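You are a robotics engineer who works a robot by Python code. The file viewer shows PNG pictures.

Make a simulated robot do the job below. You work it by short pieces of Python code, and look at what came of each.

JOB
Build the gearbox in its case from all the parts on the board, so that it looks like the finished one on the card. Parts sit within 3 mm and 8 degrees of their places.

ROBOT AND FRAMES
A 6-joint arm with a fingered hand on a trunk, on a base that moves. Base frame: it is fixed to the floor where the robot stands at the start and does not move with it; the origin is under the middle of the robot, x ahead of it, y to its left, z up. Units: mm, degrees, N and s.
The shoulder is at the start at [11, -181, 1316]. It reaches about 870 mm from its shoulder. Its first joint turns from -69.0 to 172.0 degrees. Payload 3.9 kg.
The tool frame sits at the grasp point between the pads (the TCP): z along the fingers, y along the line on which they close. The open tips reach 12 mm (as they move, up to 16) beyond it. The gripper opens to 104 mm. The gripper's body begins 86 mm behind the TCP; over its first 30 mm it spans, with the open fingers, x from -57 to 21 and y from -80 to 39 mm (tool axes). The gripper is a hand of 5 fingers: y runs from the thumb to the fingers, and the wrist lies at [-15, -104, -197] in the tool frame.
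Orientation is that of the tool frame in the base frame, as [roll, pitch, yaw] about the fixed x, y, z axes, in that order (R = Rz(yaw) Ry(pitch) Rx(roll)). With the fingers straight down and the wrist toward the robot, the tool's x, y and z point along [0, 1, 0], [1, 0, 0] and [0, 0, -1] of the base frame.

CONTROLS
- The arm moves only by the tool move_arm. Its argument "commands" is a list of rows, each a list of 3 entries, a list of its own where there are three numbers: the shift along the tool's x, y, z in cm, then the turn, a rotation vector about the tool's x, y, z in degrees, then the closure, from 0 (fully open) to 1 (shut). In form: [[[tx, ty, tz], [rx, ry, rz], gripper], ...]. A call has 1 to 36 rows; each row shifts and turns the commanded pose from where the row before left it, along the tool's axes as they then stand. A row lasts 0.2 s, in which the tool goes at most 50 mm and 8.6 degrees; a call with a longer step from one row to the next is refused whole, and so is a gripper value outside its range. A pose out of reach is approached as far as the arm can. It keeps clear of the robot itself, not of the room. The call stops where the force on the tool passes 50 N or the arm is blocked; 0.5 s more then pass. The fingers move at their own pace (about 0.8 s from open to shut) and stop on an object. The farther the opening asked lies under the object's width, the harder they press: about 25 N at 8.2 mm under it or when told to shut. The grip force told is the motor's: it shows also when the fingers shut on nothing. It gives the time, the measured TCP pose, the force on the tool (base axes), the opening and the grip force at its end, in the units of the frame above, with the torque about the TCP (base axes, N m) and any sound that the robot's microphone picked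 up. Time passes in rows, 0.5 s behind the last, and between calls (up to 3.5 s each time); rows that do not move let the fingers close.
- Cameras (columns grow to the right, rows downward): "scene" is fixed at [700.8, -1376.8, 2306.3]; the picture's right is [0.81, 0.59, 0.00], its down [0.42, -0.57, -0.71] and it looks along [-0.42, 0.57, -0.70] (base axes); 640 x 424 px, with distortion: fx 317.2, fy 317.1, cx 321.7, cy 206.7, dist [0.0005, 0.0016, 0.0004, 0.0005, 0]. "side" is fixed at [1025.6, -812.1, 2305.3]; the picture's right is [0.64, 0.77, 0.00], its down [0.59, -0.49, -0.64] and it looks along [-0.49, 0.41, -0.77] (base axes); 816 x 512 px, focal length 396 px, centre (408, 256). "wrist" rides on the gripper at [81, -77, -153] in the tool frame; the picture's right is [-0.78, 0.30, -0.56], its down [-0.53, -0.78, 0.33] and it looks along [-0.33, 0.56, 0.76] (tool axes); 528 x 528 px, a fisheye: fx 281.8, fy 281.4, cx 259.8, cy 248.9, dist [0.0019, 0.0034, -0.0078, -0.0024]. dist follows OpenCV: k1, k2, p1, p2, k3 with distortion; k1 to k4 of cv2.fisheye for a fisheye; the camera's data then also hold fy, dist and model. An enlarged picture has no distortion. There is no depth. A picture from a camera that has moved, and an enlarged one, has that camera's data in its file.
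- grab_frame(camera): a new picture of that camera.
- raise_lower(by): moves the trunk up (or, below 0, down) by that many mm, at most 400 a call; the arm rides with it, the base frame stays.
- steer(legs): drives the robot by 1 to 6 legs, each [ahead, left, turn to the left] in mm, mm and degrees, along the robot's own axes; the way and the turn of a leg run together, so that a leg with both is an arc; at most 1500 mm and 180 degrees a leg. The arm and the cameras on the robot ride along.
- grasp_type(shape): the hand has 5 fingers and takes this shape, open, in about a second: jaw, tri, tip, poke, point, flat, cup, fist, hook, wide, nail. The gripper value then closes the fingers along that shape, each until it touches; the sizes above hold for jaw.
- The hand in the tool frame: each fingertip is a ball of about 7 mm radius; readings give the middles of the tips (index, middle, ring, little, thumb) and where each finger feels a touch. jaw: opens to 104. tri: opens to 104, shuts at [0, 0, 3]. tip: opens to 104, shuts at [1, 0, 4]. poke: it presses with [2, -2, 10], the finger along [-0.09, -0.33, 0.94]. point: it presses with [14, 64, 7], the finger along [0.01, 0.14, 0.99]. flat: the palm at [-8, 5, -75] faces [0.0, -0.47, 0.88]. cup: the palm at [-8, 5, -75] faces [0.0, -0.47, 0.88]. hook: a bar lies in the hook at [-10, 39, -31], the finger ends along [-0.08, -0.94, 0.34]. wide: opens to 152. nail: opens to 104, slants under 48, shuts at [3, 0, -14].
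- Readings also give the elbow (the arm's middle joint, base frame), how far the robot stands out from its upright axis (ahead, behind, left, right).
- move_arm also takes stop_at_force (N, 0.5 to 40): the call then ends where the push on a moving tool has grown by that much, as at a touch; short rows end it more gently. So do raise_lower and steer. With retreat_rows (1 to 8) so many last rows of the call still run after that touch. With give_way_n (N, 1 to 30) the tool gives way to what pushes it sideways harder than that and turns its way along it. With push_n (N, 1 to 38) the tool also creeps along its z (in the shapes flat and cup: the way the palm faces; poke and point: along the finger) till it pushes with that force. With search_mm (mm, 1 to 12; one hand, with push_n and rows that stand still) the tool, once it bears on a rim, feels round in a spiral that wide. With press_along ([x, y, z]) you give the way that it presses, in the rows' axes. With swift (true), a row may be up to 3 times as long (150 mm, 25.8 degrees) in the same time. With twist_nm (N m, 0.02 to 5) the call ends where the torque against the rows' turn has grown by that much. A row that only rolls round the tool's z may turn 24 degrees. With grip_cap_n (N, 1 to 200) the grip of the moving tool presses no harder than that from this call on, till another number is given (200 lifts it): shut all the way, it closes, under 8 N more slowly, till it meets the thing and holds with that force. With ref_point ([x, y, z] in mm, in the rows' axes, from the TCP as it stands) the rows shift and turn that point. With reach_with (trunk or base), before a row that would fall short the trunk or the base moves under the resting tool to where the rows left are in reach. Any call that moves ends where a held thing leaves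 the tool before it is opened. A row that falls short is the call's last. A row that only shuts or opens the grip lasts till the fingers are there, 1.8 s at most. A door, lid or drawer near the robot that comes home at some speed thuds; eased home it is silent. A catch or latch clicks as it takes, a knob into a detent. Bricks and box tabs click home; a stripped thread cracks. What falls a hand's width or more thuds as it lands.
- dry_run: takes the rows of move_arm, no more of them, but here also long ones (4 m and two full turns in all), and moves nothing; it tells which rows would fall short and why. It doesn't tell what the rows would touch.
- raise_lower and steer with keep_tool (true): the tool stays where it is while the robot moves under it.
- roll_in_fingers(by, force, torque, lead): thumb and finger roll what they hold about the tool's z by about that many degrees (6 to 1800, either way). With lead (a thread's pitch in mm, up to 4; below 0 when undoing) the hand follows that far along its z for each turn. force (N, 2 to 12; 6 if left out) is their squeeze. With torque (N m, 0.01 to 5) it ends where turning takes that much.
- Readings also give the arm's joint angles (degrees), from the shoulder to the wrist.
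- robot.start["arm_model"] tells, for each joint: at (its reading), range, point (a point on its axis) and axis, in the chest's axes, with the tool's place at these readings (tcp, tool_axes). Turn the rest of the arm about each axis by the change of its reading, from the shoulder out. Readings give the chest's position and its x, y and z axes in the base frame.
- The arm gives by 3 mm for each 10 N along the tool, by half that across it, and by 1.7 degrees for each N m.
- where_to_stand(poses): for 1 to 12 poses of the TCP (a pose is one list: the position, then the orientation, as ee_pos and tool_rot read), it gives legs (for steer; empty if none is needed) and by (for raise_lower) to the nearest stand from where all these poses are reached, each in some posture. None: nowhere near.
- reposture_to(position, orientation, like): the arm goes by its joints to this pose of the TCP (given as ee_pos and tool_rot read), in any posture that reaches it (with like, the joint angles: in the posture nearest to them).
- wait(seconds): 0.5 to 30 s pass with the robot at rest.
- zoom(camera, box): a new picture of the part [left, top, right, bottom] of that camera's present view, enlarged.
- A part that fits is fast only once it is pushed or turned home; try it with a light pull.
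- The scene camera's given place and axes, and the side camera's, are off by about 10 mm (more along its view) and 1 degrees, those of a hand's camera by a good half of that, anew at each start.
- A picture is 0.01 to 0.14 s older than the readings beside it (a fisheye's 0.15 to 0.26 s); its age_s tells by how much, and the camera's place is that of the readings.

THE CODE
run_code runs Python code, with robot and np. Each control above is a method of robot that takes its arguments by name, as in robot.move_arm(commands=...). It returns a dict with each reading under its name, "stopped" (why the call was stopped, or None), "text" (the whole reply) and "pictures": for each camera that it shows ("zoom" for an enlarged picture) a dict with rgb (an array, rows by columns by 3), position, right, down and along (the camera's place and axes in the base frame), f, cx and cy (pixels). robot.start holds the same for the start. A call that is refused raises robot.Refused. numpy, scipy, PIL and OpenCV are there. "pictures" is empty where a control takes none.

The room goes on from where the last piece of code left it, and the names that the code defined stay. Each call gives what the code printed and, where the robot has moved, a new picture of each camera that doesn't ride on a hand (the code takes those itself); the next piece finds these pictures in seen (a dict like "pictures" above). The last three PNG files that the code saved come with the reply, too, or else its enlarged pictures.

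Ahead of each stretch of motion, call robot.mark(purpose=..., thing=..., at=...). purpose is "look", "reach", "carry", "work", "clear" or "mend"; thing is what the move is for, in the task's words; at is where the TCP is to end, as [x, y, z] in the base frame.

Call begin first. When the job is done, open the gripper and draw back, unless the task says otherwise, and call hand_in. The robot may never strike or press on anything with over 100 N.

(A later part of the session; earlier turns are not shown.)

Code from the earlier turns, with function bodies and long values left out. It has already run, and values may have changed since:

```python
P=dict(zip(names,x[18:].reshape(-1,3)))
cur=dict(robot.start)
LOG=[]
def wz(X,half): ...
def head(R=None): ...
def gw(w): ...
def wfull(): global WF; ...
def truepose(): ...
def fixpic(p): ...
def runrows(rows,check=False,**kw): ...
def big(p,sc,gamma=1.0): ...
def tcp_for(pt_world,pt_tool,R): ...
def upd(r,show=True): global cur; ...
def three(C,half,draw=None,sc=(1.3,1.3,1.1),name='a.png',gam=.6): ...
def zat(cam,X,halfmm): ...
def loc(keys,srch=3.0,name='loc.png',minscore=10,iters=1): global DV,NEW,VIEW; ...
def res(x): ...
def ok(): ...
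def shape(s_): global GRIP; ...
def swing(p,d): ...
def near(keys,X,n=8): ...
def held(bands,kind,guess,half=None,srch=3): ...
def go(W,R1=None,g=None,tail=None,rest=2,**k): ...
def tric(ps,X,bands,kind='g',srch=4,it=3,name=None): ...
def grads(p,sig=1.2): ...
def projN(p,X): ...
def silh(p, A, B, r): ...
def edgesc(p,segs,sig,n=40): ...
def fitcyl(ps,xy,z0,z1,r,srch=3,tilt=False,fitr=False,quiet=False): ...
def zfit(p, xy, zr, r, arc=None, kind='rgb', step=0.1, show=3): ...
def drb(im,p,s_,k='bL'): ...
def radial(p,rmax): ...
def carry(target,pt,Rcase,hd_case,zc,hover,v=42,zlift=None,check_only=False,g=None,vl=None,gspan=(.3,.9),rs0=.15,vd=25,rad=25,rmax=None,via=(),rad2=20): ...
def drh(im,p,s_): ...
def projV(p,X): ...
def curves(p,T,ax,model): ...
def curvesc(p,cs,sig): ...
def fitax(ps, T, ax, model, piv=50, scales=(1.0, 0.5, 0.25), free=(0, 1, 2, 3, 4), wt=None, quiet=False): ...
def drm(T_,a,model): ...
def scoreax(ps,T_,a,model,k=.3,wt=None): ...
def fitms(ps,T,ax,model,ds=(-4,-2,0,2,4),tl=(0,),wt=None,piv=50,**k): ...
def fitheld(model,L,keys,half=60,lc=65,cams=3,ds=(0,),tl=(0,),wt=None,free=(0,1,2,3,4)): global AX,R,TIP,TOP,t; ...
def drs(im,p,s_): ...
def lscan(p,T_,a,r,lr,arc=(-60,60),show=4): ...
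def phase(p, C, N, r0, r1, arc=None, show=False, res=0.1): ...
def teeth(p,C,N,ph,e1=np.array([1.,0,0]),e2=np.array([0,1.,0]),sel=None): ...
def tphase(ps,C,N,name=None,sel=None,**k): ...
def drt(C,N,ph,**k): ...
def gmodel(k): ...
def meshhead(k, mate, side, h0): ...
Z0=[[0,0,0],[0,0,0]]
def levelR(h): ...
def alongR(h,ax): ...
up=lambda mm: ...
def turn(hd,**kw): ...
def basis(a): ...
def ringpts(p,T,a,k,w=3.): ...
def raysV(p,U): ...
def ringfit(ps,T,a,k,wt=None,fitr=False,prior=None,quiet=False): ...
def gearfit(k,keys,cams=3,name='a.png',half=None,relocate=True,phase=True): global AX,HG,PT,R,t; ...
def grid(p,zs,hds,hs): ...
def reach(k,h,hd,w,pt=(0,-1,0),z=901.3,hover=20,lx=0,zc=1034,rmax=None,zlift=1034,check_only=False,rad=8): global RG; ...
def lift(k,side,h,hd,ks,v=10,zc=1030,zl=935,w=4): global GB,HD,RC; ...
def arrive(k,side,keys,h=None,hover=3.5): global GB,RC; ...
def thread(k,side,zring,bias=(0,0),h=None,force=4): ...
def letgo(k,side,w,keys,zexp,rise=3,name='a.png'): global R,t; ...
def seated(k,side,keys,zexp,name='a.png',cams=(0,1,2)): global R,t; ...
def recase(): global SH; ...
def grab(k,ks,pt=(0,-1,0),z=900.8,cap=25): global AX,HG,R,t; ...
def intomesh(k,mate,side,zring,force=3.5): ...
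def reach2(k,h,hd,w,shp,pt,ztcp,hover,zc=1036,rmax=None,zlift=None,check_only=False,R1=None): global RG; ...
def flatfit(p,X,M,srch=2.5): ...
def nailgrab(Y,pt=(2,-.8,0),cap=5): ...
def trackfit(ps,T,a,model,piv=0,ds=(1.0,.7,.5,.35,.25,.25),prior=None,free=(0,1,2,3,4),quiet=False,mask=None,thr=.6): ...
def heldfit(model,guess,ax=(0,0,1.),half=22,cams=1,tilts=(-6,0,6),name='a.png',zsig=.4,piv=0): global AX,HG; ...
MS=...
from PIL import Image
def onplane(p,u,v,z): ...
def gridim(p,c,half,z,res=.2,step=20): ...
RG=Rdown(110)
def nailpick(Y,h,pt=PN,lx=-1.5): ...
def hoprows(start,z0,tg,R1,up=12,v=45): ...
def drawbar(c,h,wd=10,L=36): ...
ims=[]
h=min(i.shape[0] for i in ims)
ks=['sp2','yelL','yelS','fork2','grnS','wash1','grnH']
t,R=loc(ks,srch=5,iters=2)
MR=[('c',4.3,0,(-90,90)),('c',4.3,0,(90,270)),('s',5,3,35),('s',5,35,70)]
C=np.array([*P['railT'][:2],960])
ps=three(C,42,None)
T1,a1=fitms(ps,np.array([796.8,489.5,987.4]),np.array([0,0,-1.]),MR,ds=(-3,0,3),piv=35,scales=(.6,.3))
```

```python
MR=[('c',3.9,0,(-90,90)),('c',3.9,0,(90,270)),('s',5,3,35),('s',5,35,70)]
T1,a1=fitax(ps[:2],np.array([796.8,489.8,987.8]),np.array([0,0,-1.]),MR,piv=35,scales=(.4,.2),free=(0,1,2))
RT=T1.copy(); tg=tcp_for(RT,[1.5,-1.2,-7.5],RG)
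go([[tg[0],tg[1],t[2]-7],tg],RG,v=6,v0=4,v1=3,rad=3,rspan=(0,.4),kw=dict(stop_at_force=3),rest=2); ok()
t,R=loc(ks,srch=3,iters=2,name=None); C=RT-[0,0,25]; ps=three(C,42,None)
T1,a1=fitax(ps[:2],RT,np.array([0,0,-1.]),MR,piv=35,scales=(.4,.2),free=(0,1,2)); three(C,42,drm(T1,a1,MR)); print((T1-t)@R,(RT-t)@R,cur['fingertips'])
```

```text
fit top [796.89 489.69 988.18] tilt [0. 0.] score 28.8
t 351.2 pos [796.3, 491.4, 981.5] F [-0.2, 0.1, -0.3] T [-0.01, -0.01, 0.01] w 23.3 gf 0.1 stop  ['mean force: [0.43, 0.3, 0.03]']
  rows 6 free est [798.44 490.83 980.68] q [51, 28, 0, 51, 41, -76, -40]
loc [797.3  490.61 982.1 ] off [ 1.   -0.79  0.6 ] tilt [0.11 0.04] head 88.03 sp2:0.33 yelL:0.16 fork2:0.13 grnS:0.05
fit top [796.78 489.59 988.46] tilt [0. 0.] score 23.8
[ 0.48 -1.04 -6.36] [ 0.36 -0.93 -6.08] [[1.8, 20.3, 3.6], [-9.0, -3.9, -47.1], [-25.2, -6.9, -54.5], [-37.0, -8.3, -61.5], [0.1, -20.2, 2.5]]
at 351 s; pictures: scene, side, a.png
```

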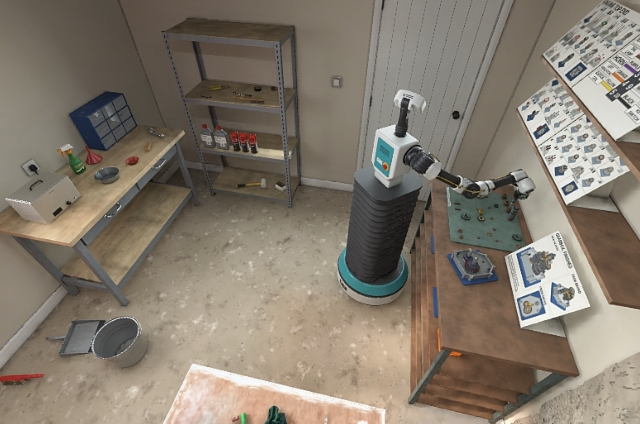

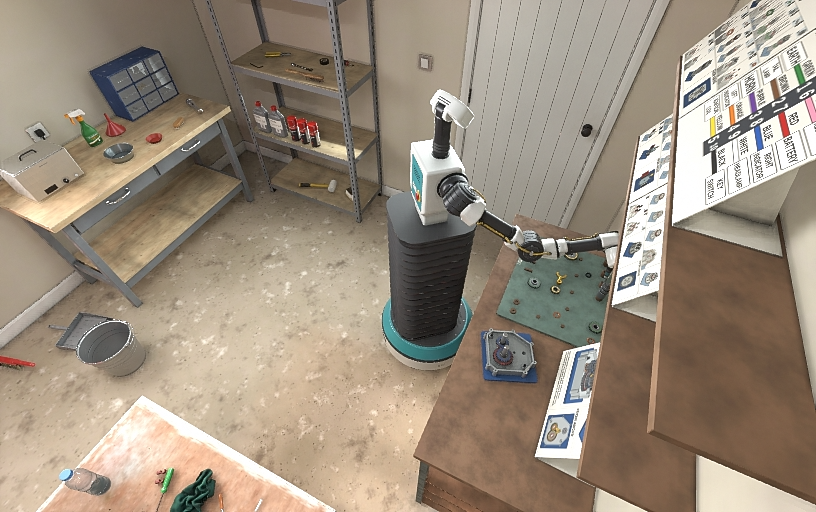

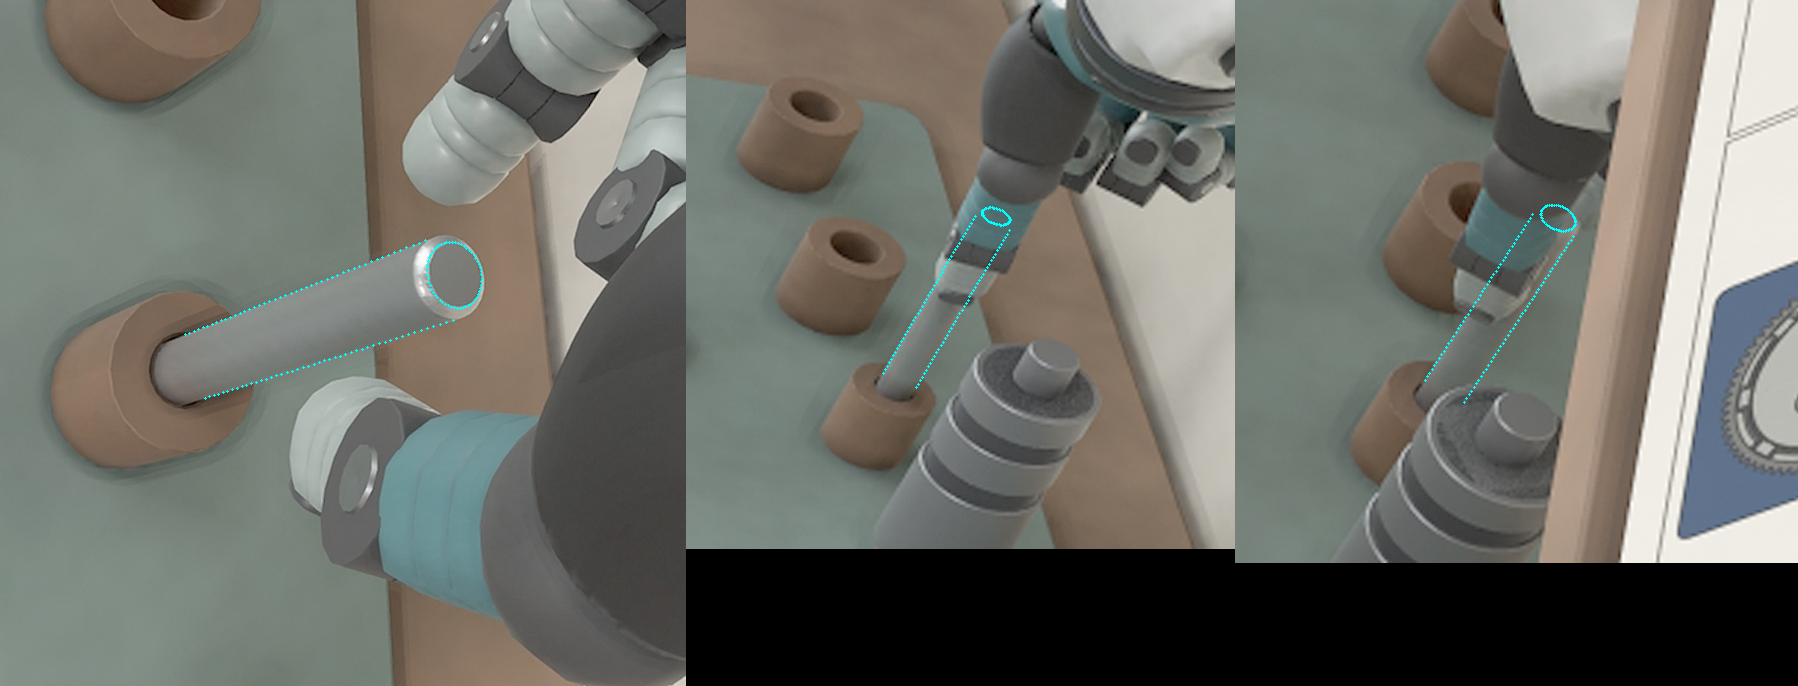

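```python
runrows([[[-.08,0,.08],[0,0,0],gw(19)],Z0+[1.0]],grip_cap_n=7); ok(); print(cur['fingertips'])
t,R=loc(ks,srch=3,name=None); C=RT-[0,0,25]; ps=three(C,42,None)
T1,a1=fitax(ps[:2],RT,np.array([0,0,-1.]),MR,piv=35,scales=(.4,.2),free=(0,1,3,4)); three(C,42,drm(T1,a1,MR),name='b.png')
TOP=(T1-t)@R; AX=R.T@a1; LR=97.6; TIP=TOP+LR*AX; print(TOP,np.degrees(AX[:2]))
recase()
RC=levelR(46); carry(P['rail'],TIP,RC,23,1039,5,v=22,zlift=1022,rad=8,vl=4,vd=12,rs0=.35,check_only=True)
```

```text
t 352.9 pos [798.2, 490.3, 980.9] F [-0.4, -0.3, 0.4] T [0.01, -0.01, -0.03] w 6.3 gf 6.3 stop  ['touch: [[1.6, 3.5, 4.0], -, -, -, [2.1, -5.9, 2.5]]']
  rows 2 free est [798.1  490.58 981.3 ] head 88.0 q [52, 28, 0, 51, 41, -76, -40]
[[1.4, 8.2, 3.3], [-8.5, -3.7, -51.5], [-25.2, -6.8, -59.4], [-35.5, -8.1, -66.0], [-0.5, -12.0, 2.6]]
loc [798.8  490.55 980.41] off [ 0.6   0.25 -0.49] tilt [0.08 0.05] head 88.01 sp2:0.32 yelL:0.20 fork2:0.16 grnS:0.06
fit top [796.   488.41 988.18] tilt [-0.08  0.09] score 24.1
[ 2.71 -2.23 -7.77] [0.16 0.03]
case [-6.03 -5.52  1.18] e1:0.5 e2:0.2 e3:0.9 e4:1.0 e5:2.0 e6:1.5 e7:1.0 e8:0.4 drum:1.2 e1:0.2 e2:1.4 e3:0.3 e4:0.7 e5:0.8 e6:1.5 e7:1.5 e8:0.4 drum:2.0
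case moved [0.24 0.3  0.  ]
  up [ 708.69  419.2  1039.  ] head 89 margins [36, 33, 30, 29, 29, 30] [31, 31]
at 353 s; pictures: scene, side, a.png, b.png
```

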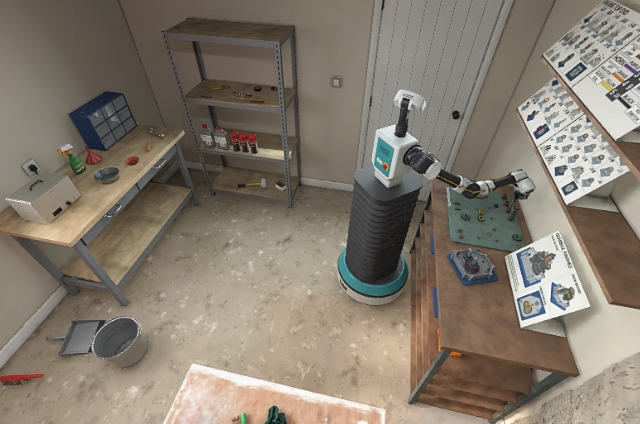

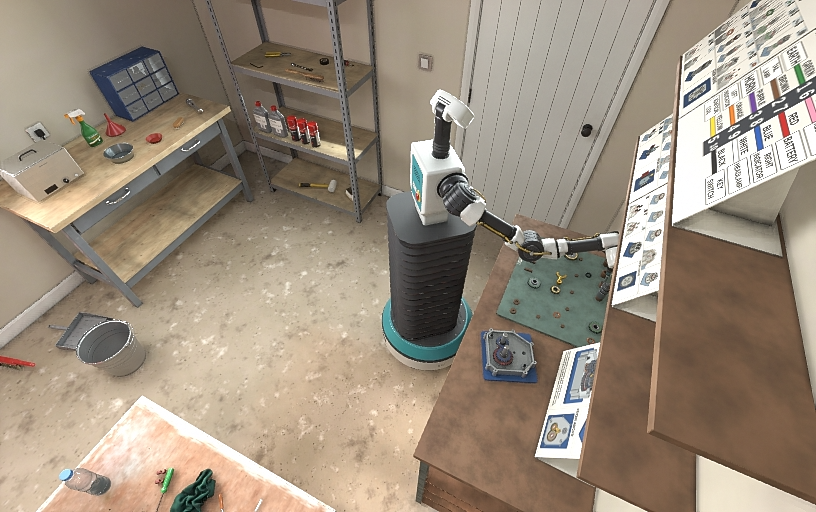

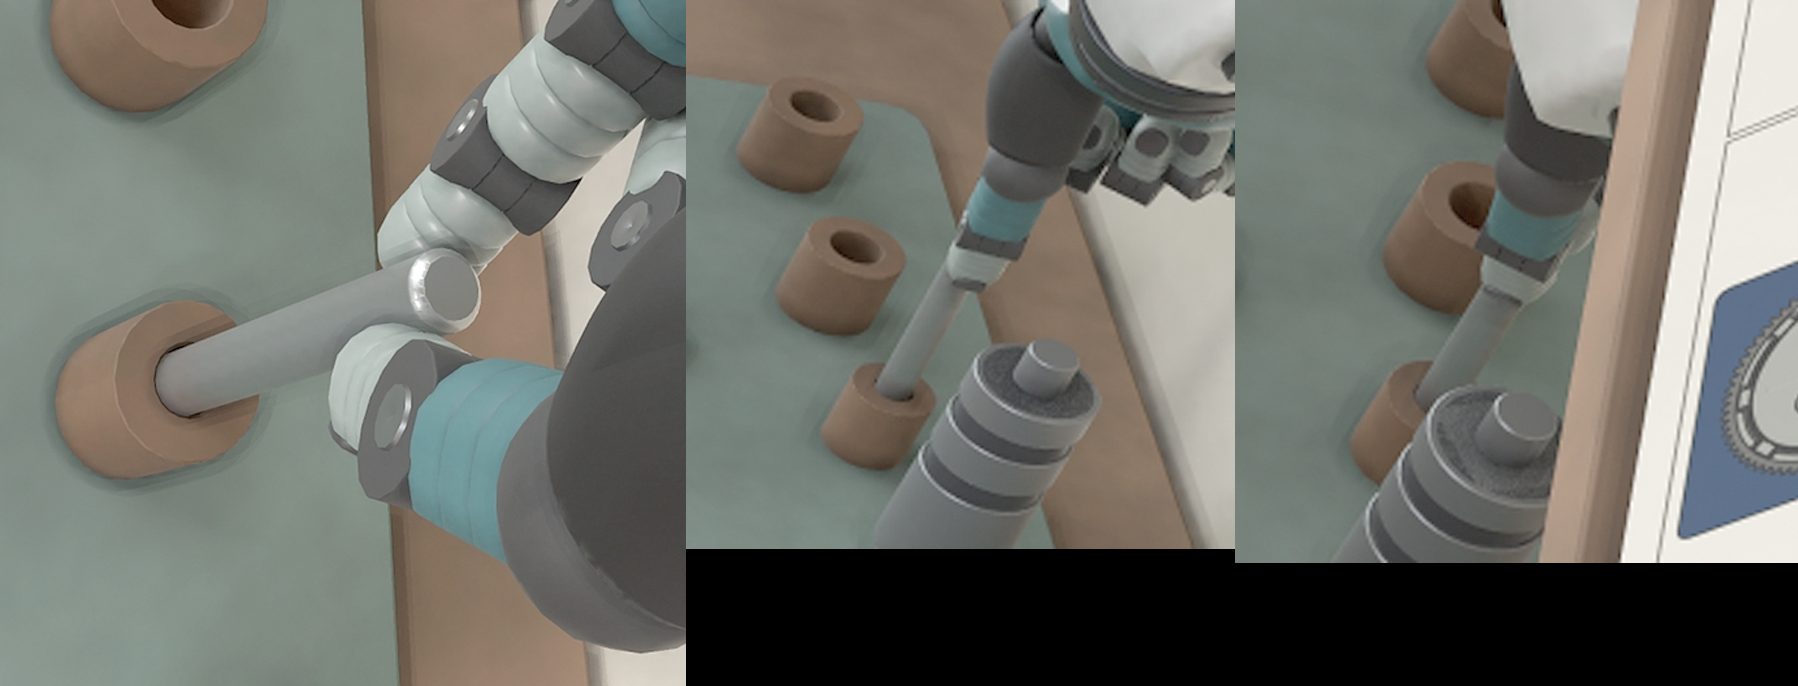

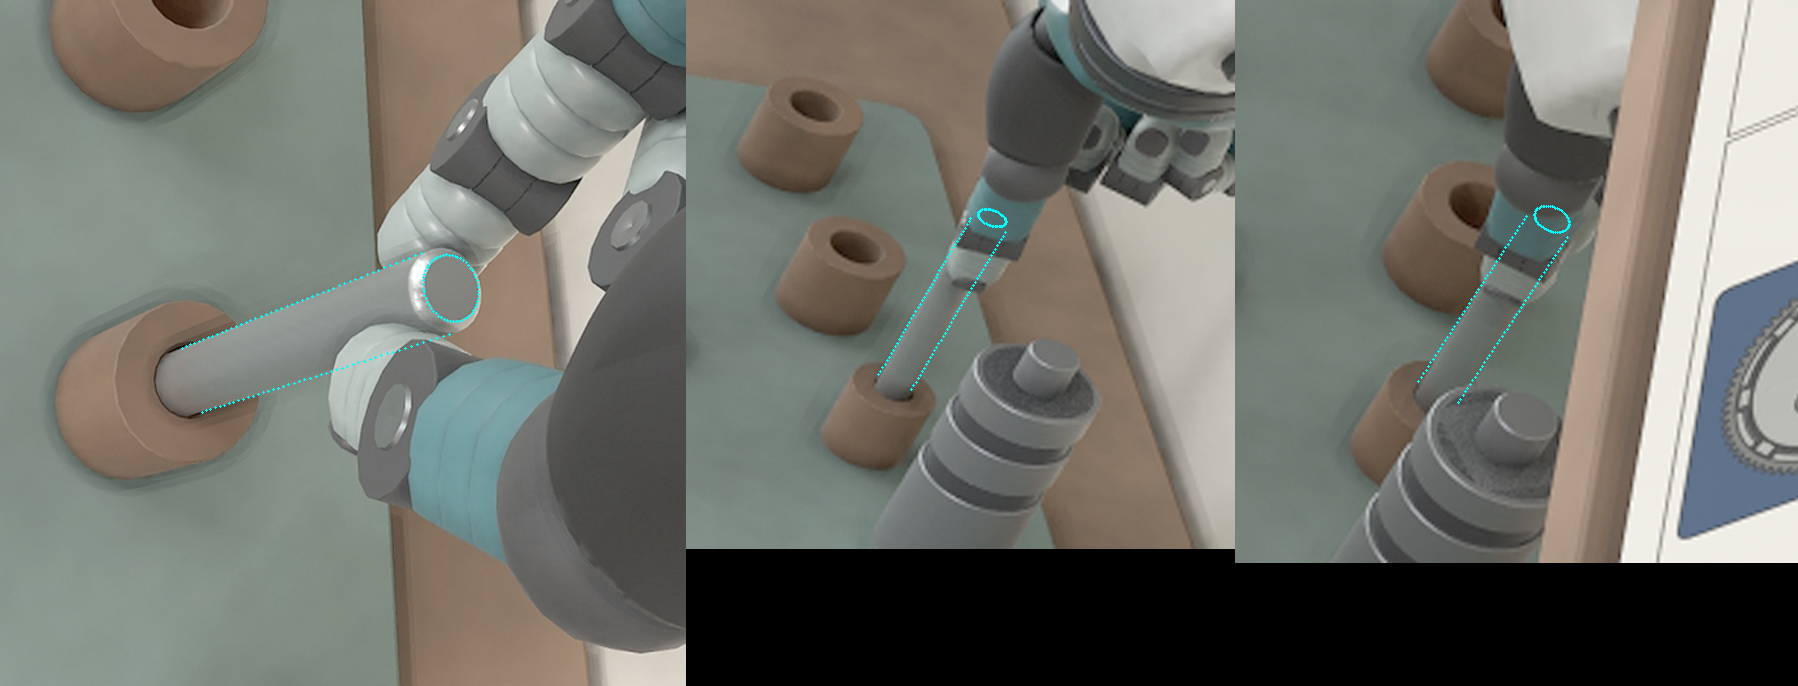

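```python
A_=[]
for l in LOG:
    if l['shape']=='tip' and l['grasp_force']>2:
        ft=np.array(l['fingertips']); ex=[x[7:] for x in l['text'].split('\n') if x.startswith('touch')]
        print(l['time_s'],'w',l['gripper_width'],'gf',l['grasp_force'],ft[0].tolist(),ft[4].tolist(),ex[0].replace(' -,','').replace(' ','') if ex else '')
t,R=truepose(); C=t+R@np.array([2,-2,0.]); p0=fixpic(wz(C,18))
upd(robot.wait(seconds=1.0)); print(cur['fingertips']); wfull(); p1=fixpic(wz(C,18))
a=big(p0,1.6,.7); b=big(p1,1.6,.7); ov=np.dstack([a[...,1],b[...,1],b[...,1]])
Image.fromarray(np.hstack([b,ov])).save('a.png')
```

```text
30.5 w 0.0 gf 12.3 [4.3, 5.8, 5.6] [-1.2, -12.9, 3.2] [[3.5,2.3,5.5],[0.7,-7.5,3.2]]
31.6 w 3.5 gf 6.9 [1.1, 7.2, 5.5] [0.1, -12.2, 3.0] [[2.7,3.2,5.1],[1.1,-5.8,4.0]]
36.0 w 3.5 gf 6.7 [1.1, 7.2, 5.5] [0.1, -12.2, 3.0] [[2.2,3.3,5.7],[0.8,-5.3,2.5]]
36.9 w 3.5 gf 7.2 [1.1, 7.2, 5.5] [0.1, -12.2, 3.0] [[2.4,3.2,5.3],[-0.1,-6.0,2.6]]
38.9 w 5.7 gf 6.8 [1.1, 7.2, 5.5] [0.9, -10.5, 2.0] [[1.1,3.9,4.4],[0.5,-6.3,1.2]]
46.9 w 17.7 gf 3.0 [1.2, 14.1, 4.5] [-0.3, -17.8, 2.9] [[1.7,9.7,5.2],[1.4,-12.0,4.1]]
50.4 w 0.0 gf 6.0 [2.1, 4.0, 3.9] [-1.7, -5.5, 3.4] 
53.0 w 0.0 gf 6.8 [2.1, 4.0, 3.9] [-2.6, -6.2, 3.8] 
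60.0 w 2.2 gf 5.7 [0.5, 10.1, 5.3] [-0.7, -10.2, 3.3] [[2.9,9.2,9.8],[1.4,-3.6,4.4]]
62.2 w 0.0 gf 6.7 [2.1, 5.4, 3.2] [0.8, -3.5, 1.8] 
86.1 w 9.5 gf 3.4 [0.9, 10.3, 4.0] [-0.3, -11.1, 2.5] [[-0.1,4.5,3.3],[-0.7,-4.8,3.0]]
87.1 w 9.1 gf 2.8 [0.9, 10.3, 4.0] [-0.3, -11.1, 2.5] [[1.0,4.3,3.1],[1.3,-5.3,3.6]]
91.8 w 8.9 gf 3.2 [0.9, 10.3, 4.0] [0.0, -11.3, 1.9] [[0.2,5.5,3.8],[0.5,-5.1,2.7]]
92.5 w 8.9 gf 3.1 [0.9, 10.3, 4.0] [0.0, -11.3, 1.9] [[1.6,4.8,3.3],[1.6,-5.4,3.6]]
93.2 w 8.9 gf 3.4 [0.9, 10.3, 4.0] [0.0, -11.3, 1.9] [[0.5,4.9,4.3],[1.2,-4.6,3.5]]
93.9 w 8.9 gf 3.0 [0.9, 10.3, 4.0] [0.0, -11.3, 1.9] [[1.5,5.3,3.7],[0.9,-5.3,3.0]]
95.5 w 9.0 gf 3.4 [0.9, 10.3, 4.0] [0.0, -11.3, 1.9] [[1.3,5.3,3.8],[1.5,-5.0,3.3]]
352.9 w 6.3 gf 6.3 [1.4, 8.2, 3.3] [-0.5, -12.0, 2.6] [[1.6,3.5,4.0],[2.1,-5.9,2.5]]
t 353.9 pos [798.4, 490.2, 980.9] F [-0.1, 0.5, -0.5] T [0.01, -0.01, 0.0] w 6.3 gf 7.1 stop  ['mean force: [0.24, -0.28, -0.16]', 'touch: [[1.9, 2.6, 4.5], -, -, -, [1.7, -7.1, 3.2]]']
[[1.4, 8.2, 3.3], [-8.1, -3.2, -58.0], [-24.9, -4.7, -65.7], [-36.4, -5.1, -71.0], [-0.5, -12.0, 2.6]]
at 354 s; pictures: scene, side, a.png
```

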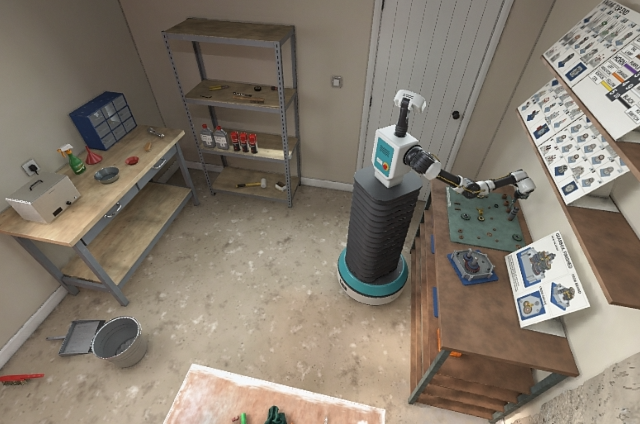

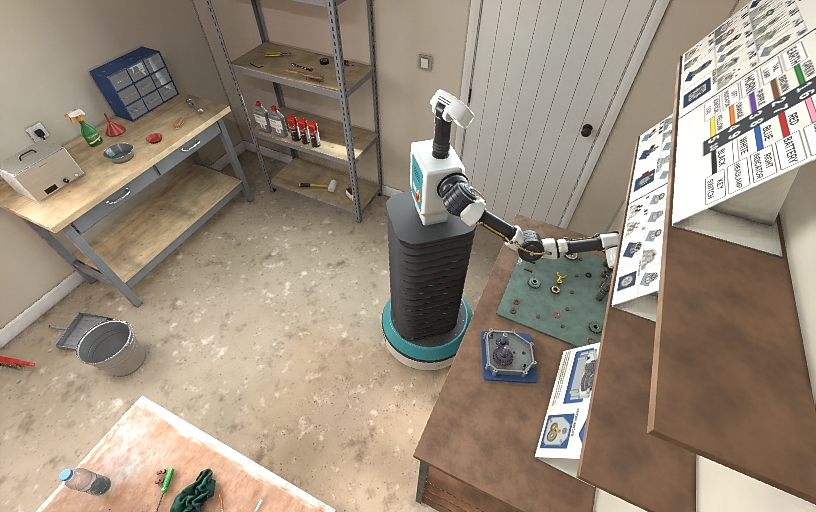

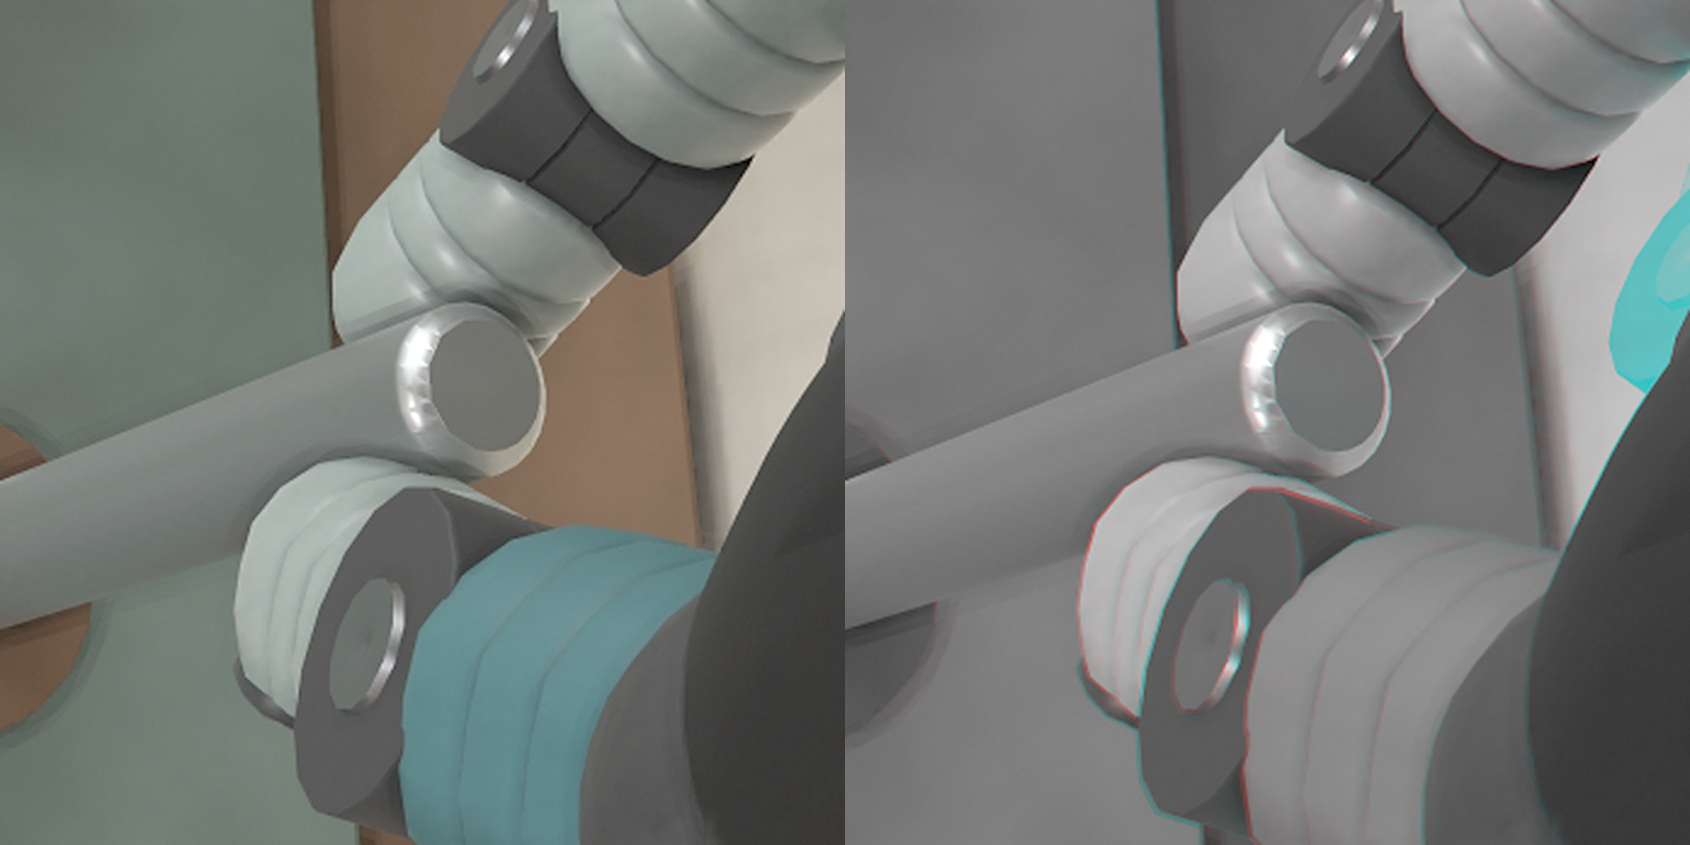

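```python
TOP=np.array([2.4,-2.0,-7.3]); AX=np.array([0,0,1.]); TIP=TOP+LR*AX; RC=levelR(46)
robot.mark(purpose='carry',thing='rail',at=np.round([*P['rail'][:2],987],1).tolist())
carry(P['rail'],TIP,RC,23,1039,6,v=20,zlift=1022,rad=8,vl=4,vd=10,rs0=.35)
KE=['e1','e2','e3','e4','e5','e6','e7','e8','drum']
t,R=loc(KE,srch=4,iters=2)
MR2=[('c',3.9,0,(-90,90),('wrist',)),('c',3.9,0,(90,270),('wrist',)),('s',5,22,60),('s',5,60,95),('c',5,LR-1.1,(-60,60),('wrist',))]
tip=fitheld(MR2,LR,KE,half=55,lc=52,ds=(-1.5,0,1.5),tl=(-1,0,1)); print(tip-P['rail'],np.degrees((R@AX)[:2]))
```

```text
up [ 708.35  418.98 1039.  ] head 89 margins [36, 33, 29, 29, 29, 30] [31, 31]
t 356.3 pos [708.1, 417.3, 1039.5] F [0.0, 0.6, -0.5] T [0.03, -0.04, 0.03] w 6.3 gf 6.5 stop  ['touch: [[2.4, 3.1, 4.0], -, -, -, [1.5, -7.2, 2.6]]']
  rows 9 free est [ 708.35  418.98 1039.  ] q [26, 41, 0, 99, 54, -87, -14]
t 358.8 pos [769.9, -54.3, 1040.8] F [0.1, 0.3, -0.3] T [0.01, 0.0, -0.01] w 6.3 gf 7.4 stop  ['touch: [[2.5, 3.2, 3.5], -, -, -, [1.5, -6.2, 2.4]]']
  base [134.8, 106.7, 23.3]
t 360.6 pos [768.3, -59.0, 1014.4] F [0.1, 1.2, -1.0] T [0.0, 0.04, 0.05] w 6.3 gf 7.2 stop  ['mean force: [-0.07, 0.07, -0.81]', 'touch: [[1.9, 3.4, 3.8], -, -, -, [1.4, -6.3, 2.5]]']
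  rows 5 free est [ 768.19  -59.83 1015.01] q [24, 41, 0, 98, 54, -83, -15]
loc [ 768.88  -59.96 1015.05] off [ 0.58 -0.96  0.65] tilt [-0.11  0.24] head 46.05 e1:0.17 e2:0.03 e3:0.16 e6:0.07 e7:0.09 e8:0.15 drum:0.04
loc [ 768.88  -59.96 1015.05] off [ 0.58 -0.96  0.65] tilt [-0.11  0.24] head 46.05 e1:0.17 e2:0.03 e3:0.16 e6:0.07 e7:0.09 e8:0.15 drum:0.04
  top [ 765.96  -59.36 1022.08] tilt [-0.37 -0.12] [np.float64(15.9), np.float64(6.0), np.float64(5.6)]
  top [ 765.96  -59.37 1022.08] tilt [-0.37 -0.11] [np.float64(15.9), np.float64(6.0), np.float64(5.6)]
  top [ 765.96  -59.37 1022.08] tilt [-0.37 -0.11] [np.float64(15.9), np.float64(6.0), np.float64(5.6)]
TOP [ 2.54 -1.59 -7.02] tip [765.33 -59.57 924.48]
[0.25 0.04 5.76] [-0.37 -0.12]
at 361 s; pictures: scene, side, loc.png, a.png
```

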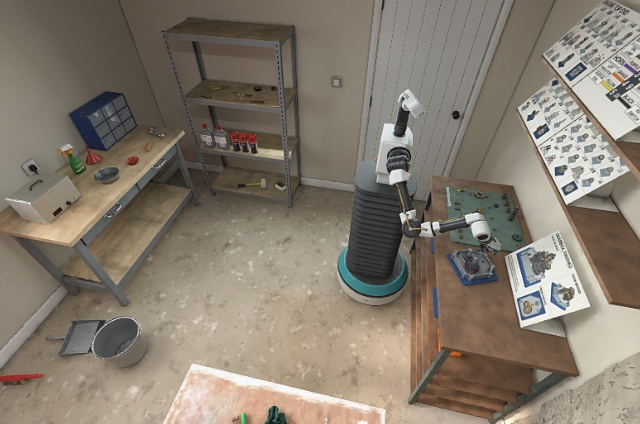

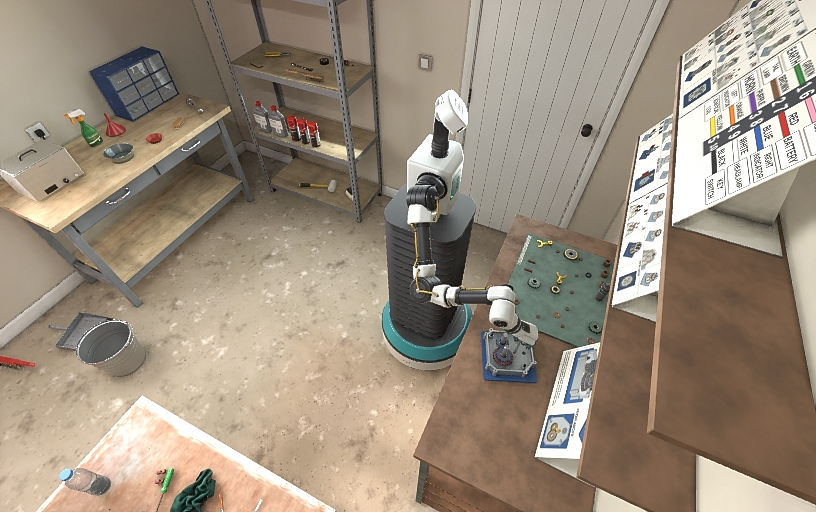

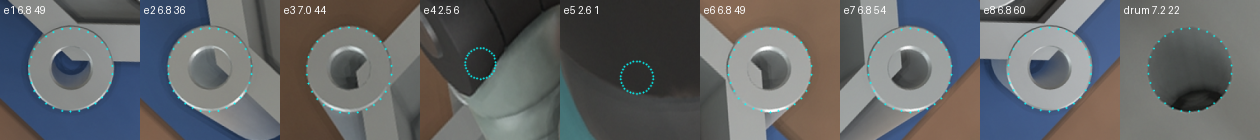

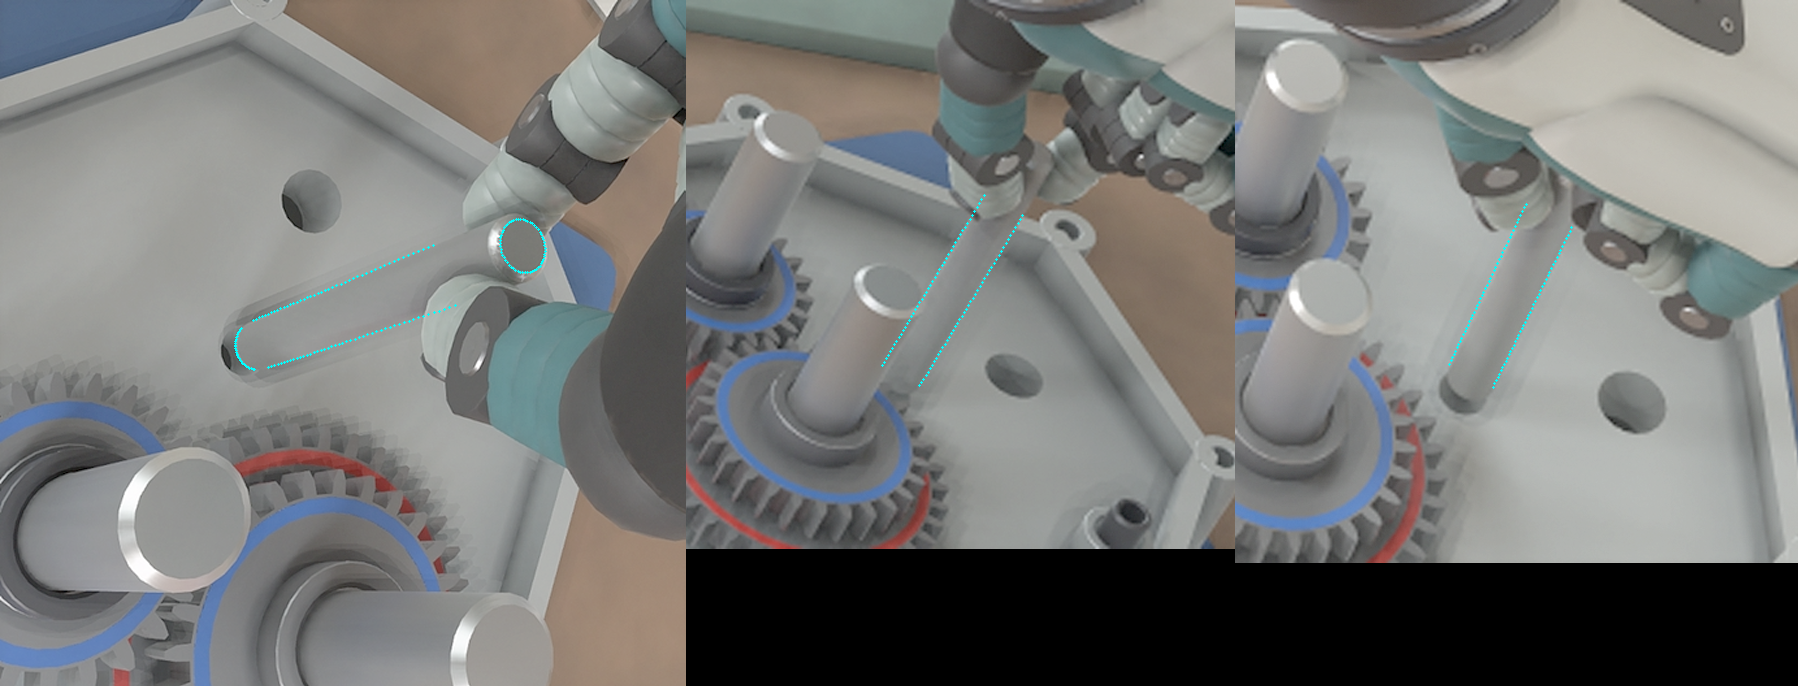

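```python
Hm=[('c',5.25,0,(-90,90)),('c',5.25,0,(90,270))]
def d(im,p,s_): drm(t+R@TOP,R@AX,MR2)(im,p,s_); drm(P['rail'],np.array([0,0,-1.]),Hm)(im,p,s_)
three(P['rail']+[0,0,4],14,d,name='b.png')
RC=alongR if False else levelR(head(R))
a_=tcp_for(P['rail']+[0,0,2],TIP,RC); b_=tcp_for(P['rail']+[0,0,-23],TIP,RC); print(t,a_,b_)
robot.mark(purpose='work',thing='rail',at=np.round(b_,1).tolist())
go([a_,b_],RC,rspan=(0,.1),v=4,v0=2,v1=2.5,w=1,rad=.5,kw=dict(stop_at_force=3),rest=1); print(cur['fingertips'])
t,R=loc(KE,name=None); print('tip',t+R@TIP-P['rail'])
three(np.array([*P['rail'][:2],960]),55,drm(t+R@TOP,R@AX,MR2[:3]))
```

```text
[ 768.88  -59.96 1015.05] [ 768.04  -60.18 1011.31] [768.04 -60.18 986.31]
t 362.5 pos [767.6, -60.5, 987.4] F [0.1, 1.2, 1.5] T [0.03, 0.03, 0.0] w 6.3 gf 6.9 stop  ['touch: [[2.6, 3.1, 3.8], -, -, -, [1.8, -5.6, 2.9]]']
  rows 9 free est [768.04 -60.18 986.31] q [21, 40, 0, 96, 52, -79, -17]
[[1.4, 8.2, 3.3], [-8.1, -3.2, -58.0], [-25.3, -3.5, -65.5], [-36.4, -5.1, -71.0], [0.3, -12.5, 3.7]]
loc [768.29 -61.14 988.26] off [ 0.69 -0.64  0.86] tilt [0.61 0.1 ] head 46.09 e1:0.69 e2:0.16 e3:0.31 e6:0.02 e7:0.13 e8:0.07 drum:0.10
tip [  0.8   -1.37 -21.07]
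at 363 s; pictures: scene, side, b.png, a.png
```

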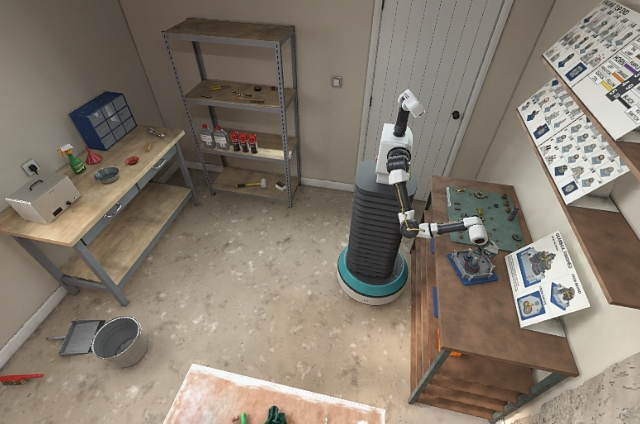

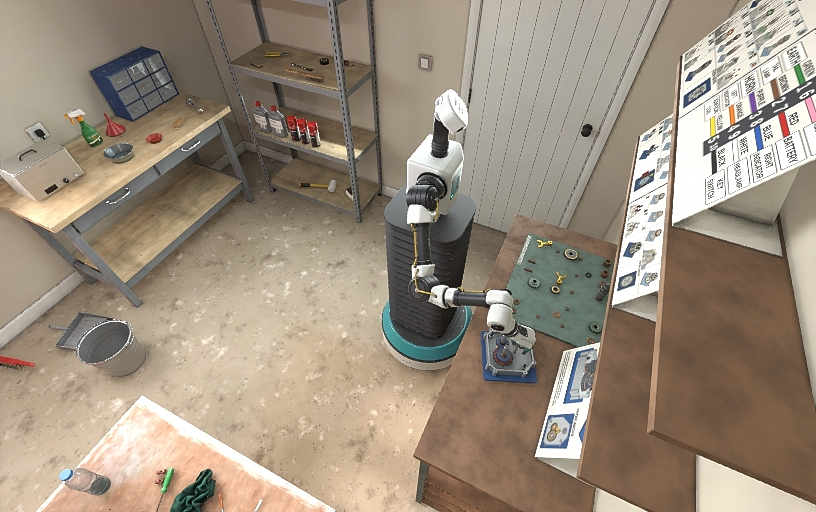

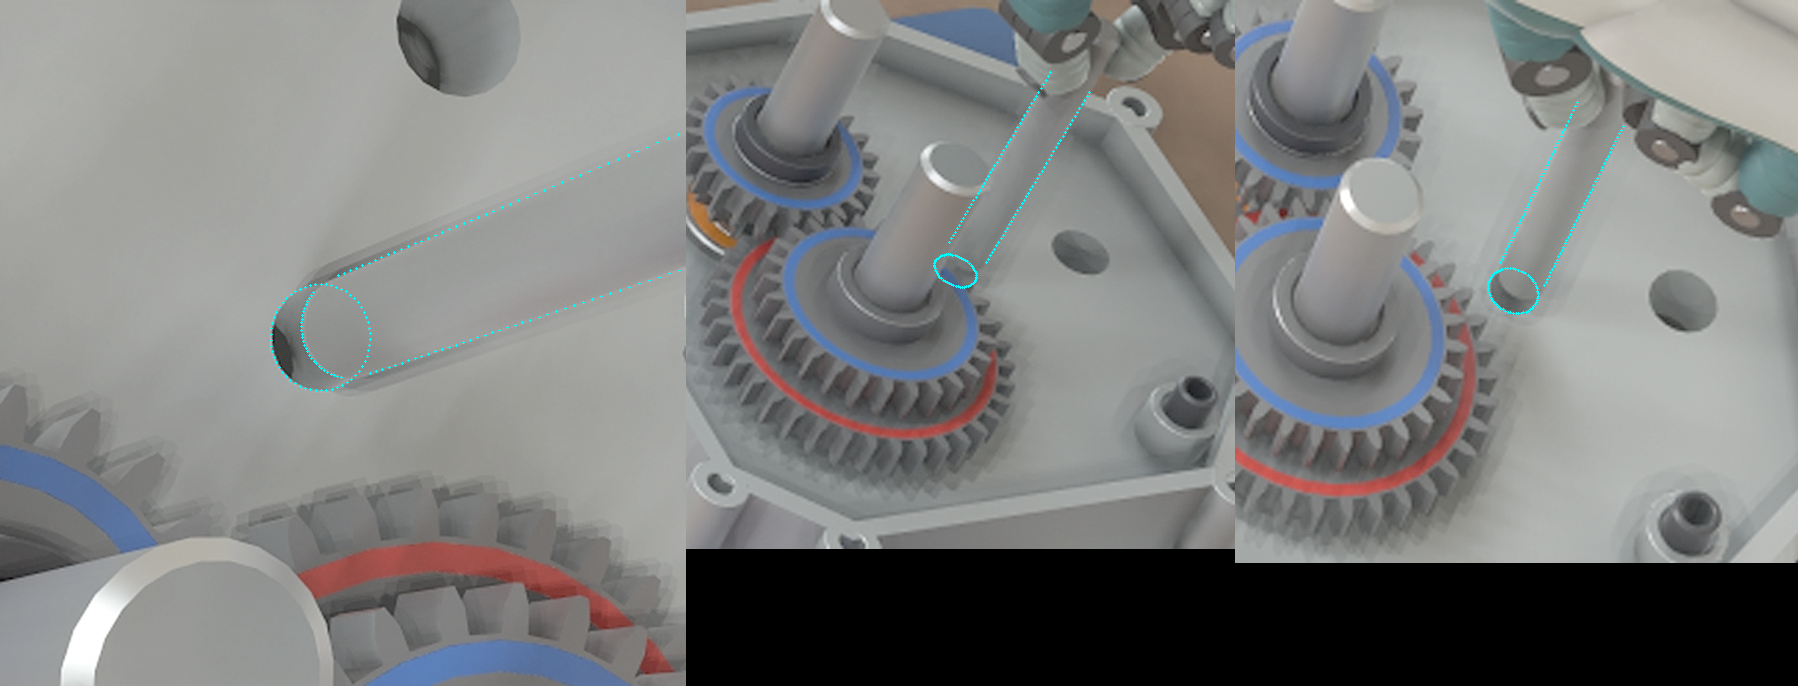

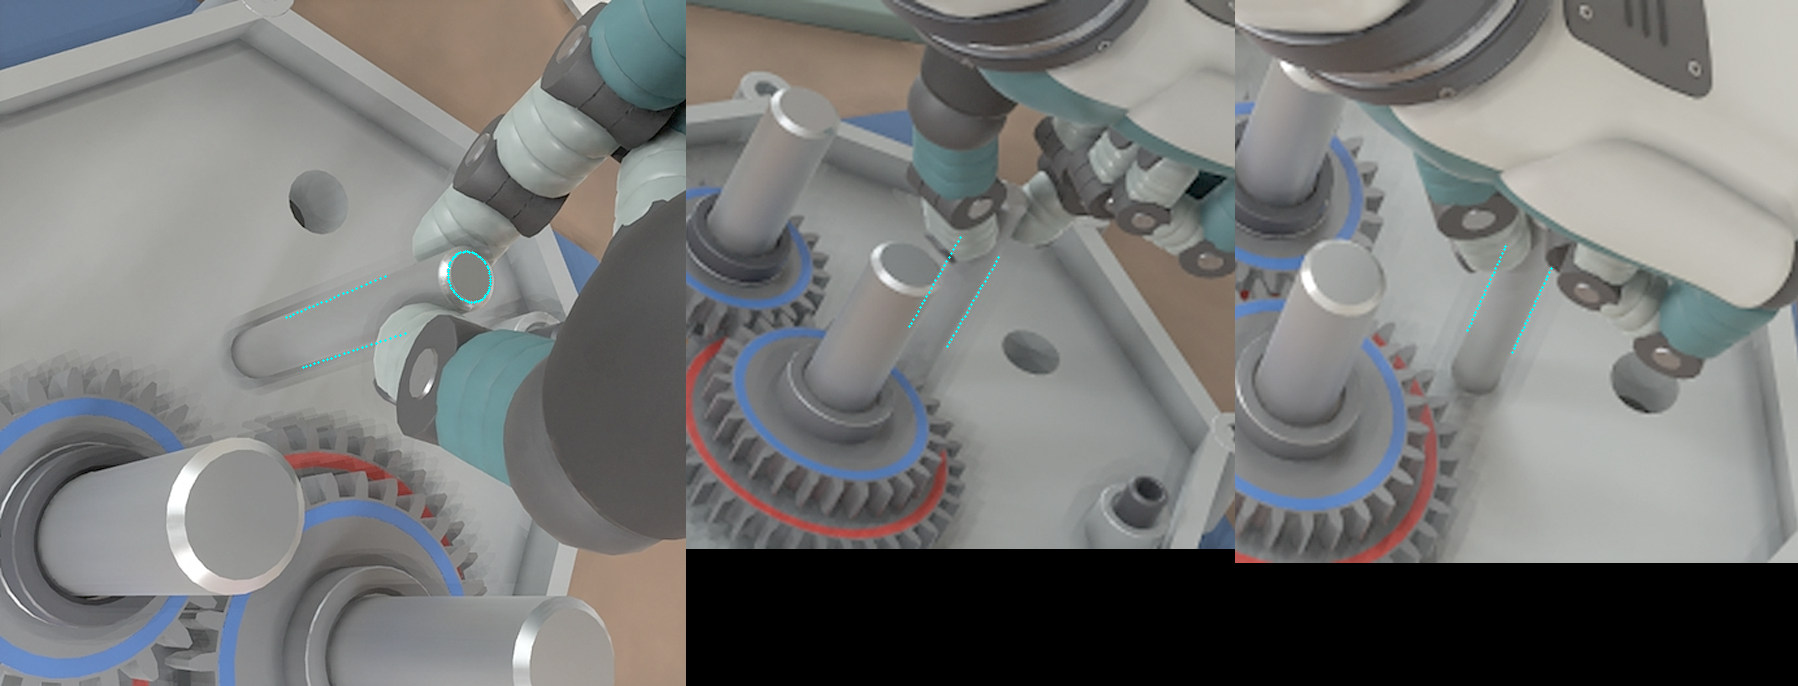

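```python
robot.mark(purpose='clear',thing='rail',at=np.round(t+[0,0,30],1).tolist())
runrows([Z0+[gw(26)],[[0,0,-.3],[0,0,0],gw(26)],[[0,0,-1.2],[0,0,0],gw(26)],[[0,0,-1.5],[0,0,0],gw(26)],Z0+[gw(26)],Z0+[gw(26)]]); ok()
t,R=loc(KE,name=None); C=np.array([*P['rail'][:2],960]); ps=three(C,55,None)
MR3=[('c',3.9,0,(-90,90)),('c',3.9,0,(90,270)),('s',5,3,35),('s',5,35,70)]
T1,a1=fitax(ps,np.array([*P['rail'][:2],994.5]),np.array([0,0,-1.]),MR3,piv=75,scales=(.6,.3)); three(C,55,drm(T1,a1,MR3)); print(T1-P['rail'])
hs=list(range(-30,171,10))
print('rail low'); grid(P['rail'],[965,1030],[5,10,15,20,25,30,35],hs)
print('fork2'); grid(P['fork2'],[905,960],[40,45,50,55,60,65,70,75],hs)
print('fork1'); grid(P['fork1'],[905,960],[65,70,75,80,85,90,95],hs)
```

```text
t 365.1 pos [766.7, -61.8, 1016.6] F [-0.8, -0.7, 0.8] T [-0.05, 0.01, 0.04] w 26.1 gf 0.0 stop  ['mean force: [0.0, 0.49, -0.04]']
  rows 6 free est [ 767.97  -61.19 1018.25] head 46.1 q [23, 42, 0, 99, 54, -82, -14]
loc [ 767.57  -61.42 1016.78] off [0.87 0.38 0.18] tilt [0.56 0.14] head 46.01 e1:0.19 e2:0.09 e3:0.15 e5:5.50 e6:0.08 e7:0.10 e8:0.12 drum:0.04
fit top [765.56 -59.71 995.57] tilt [-0.27 -0.09] score 36.7
[ 0.48 -0.1  76.85]
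rail low
       -30  -20  -10    0   10   20   30   40   50   60   70   80   90  100  110  120  130  140  150  160  170
   5     0    0    0    0    3    8   13   19   19   16   13   11    8    .    .    .    .    .    .    .    .
  10     0   -1    0    3    7   12   18   21   19   16   13    9    6    3    .    .    .    .    .    .    .
  15     1    2    5   10   16   22   24   23   21   18   15   10    5    1    .    .    .    .    .    .    .
  20     8   11   16   22   24   26   27   27   26   23   18   13    7    2    .    .    .    .    .    .    .
  25    13   16   19   23   27   30   26   24   23   24   25   19   11    4    .    .    .    .    .    .    .
  30    11   15   21   24   17   11    6    4    5    7   11   14   18   10    2    .    .    .    .    .    .
  35    11   19    6    .    .    .    .    .    .    .  -16   -3    4   10    9    0    .    .    .    .    .
fork2
       -30  -20  -10    0   10   20   30   40   50   60   70   80   90  100  110  120  130  140  150  160  170
  40    -5  -12  -18    .    .    .    .    .    .  -17  -11   -6    0    5   12   11    7    5    3    .    .
  45    -8  -15    .    .    .    .    .    .    .  -13   -7   -1    3    9   14   11    7    3    0    .    .
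  50   -11  -18    .    .    .    .    .  -17  -10   -4    1    7   12   17   17   12    8    3    .    .    .
  55   -11  -17    .    .    .  -16  -10   -4    1    8   15   21   26   25   21   16   10    5    .    .    .
  60    -9  -12  -12  -11   -8   -3    2    9   17   25   32   35   34   32   28   22   16    9    2    .    .
  65    -3   -3   -2    0    4   10   17   26   28   28   29   25   23   22   23   24   24   15    7    0    .
  70     .    3    7   11   16   20   26   25   24   16    9    4    2    3    6   10   14   18   16    7    .
  75     .    .    4    9   15   22   20    5    .    .    .    .    .    .    .    .   -5    2    9   14    7
fork1
       -30  -20  -10    0   10   20   30   40   50   60   70   80   90  100  110  120  130  140  150  160  170
  65    -6  -15    .    .    .    .    .    .    .    .    .    .    .  -18  -11   -5    0    3    4    0    .
  70    -9  -17    .    .    .    .    .    .    .    .    .    .  -13   -6   -1    3    7   10    6    1    .
  75   -12    .    .    .    .    .    .    .    .    .  -15   -7    0    7   13   18   19   14    9    4    .
  80     .    .    .    .    .    .    .    .  -16   -8    0    7   16   24   29   29   26   21   16    9    2
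  85     .    .  -19    .    .  -18  -13   -8   -1    6   16   22   22   23   25   27   26   27   25   17    9
  90     .    .    .   -8   -6   -3    0    7   15   20   19   19   19   14    9    7    8   11   14   18   20
  95     .    .    .    .    2    6   11   16   18   16   15    .    .    .    .    .    .    .  -10    0    7
at 365 s; pictures: scene, side, a.png
```

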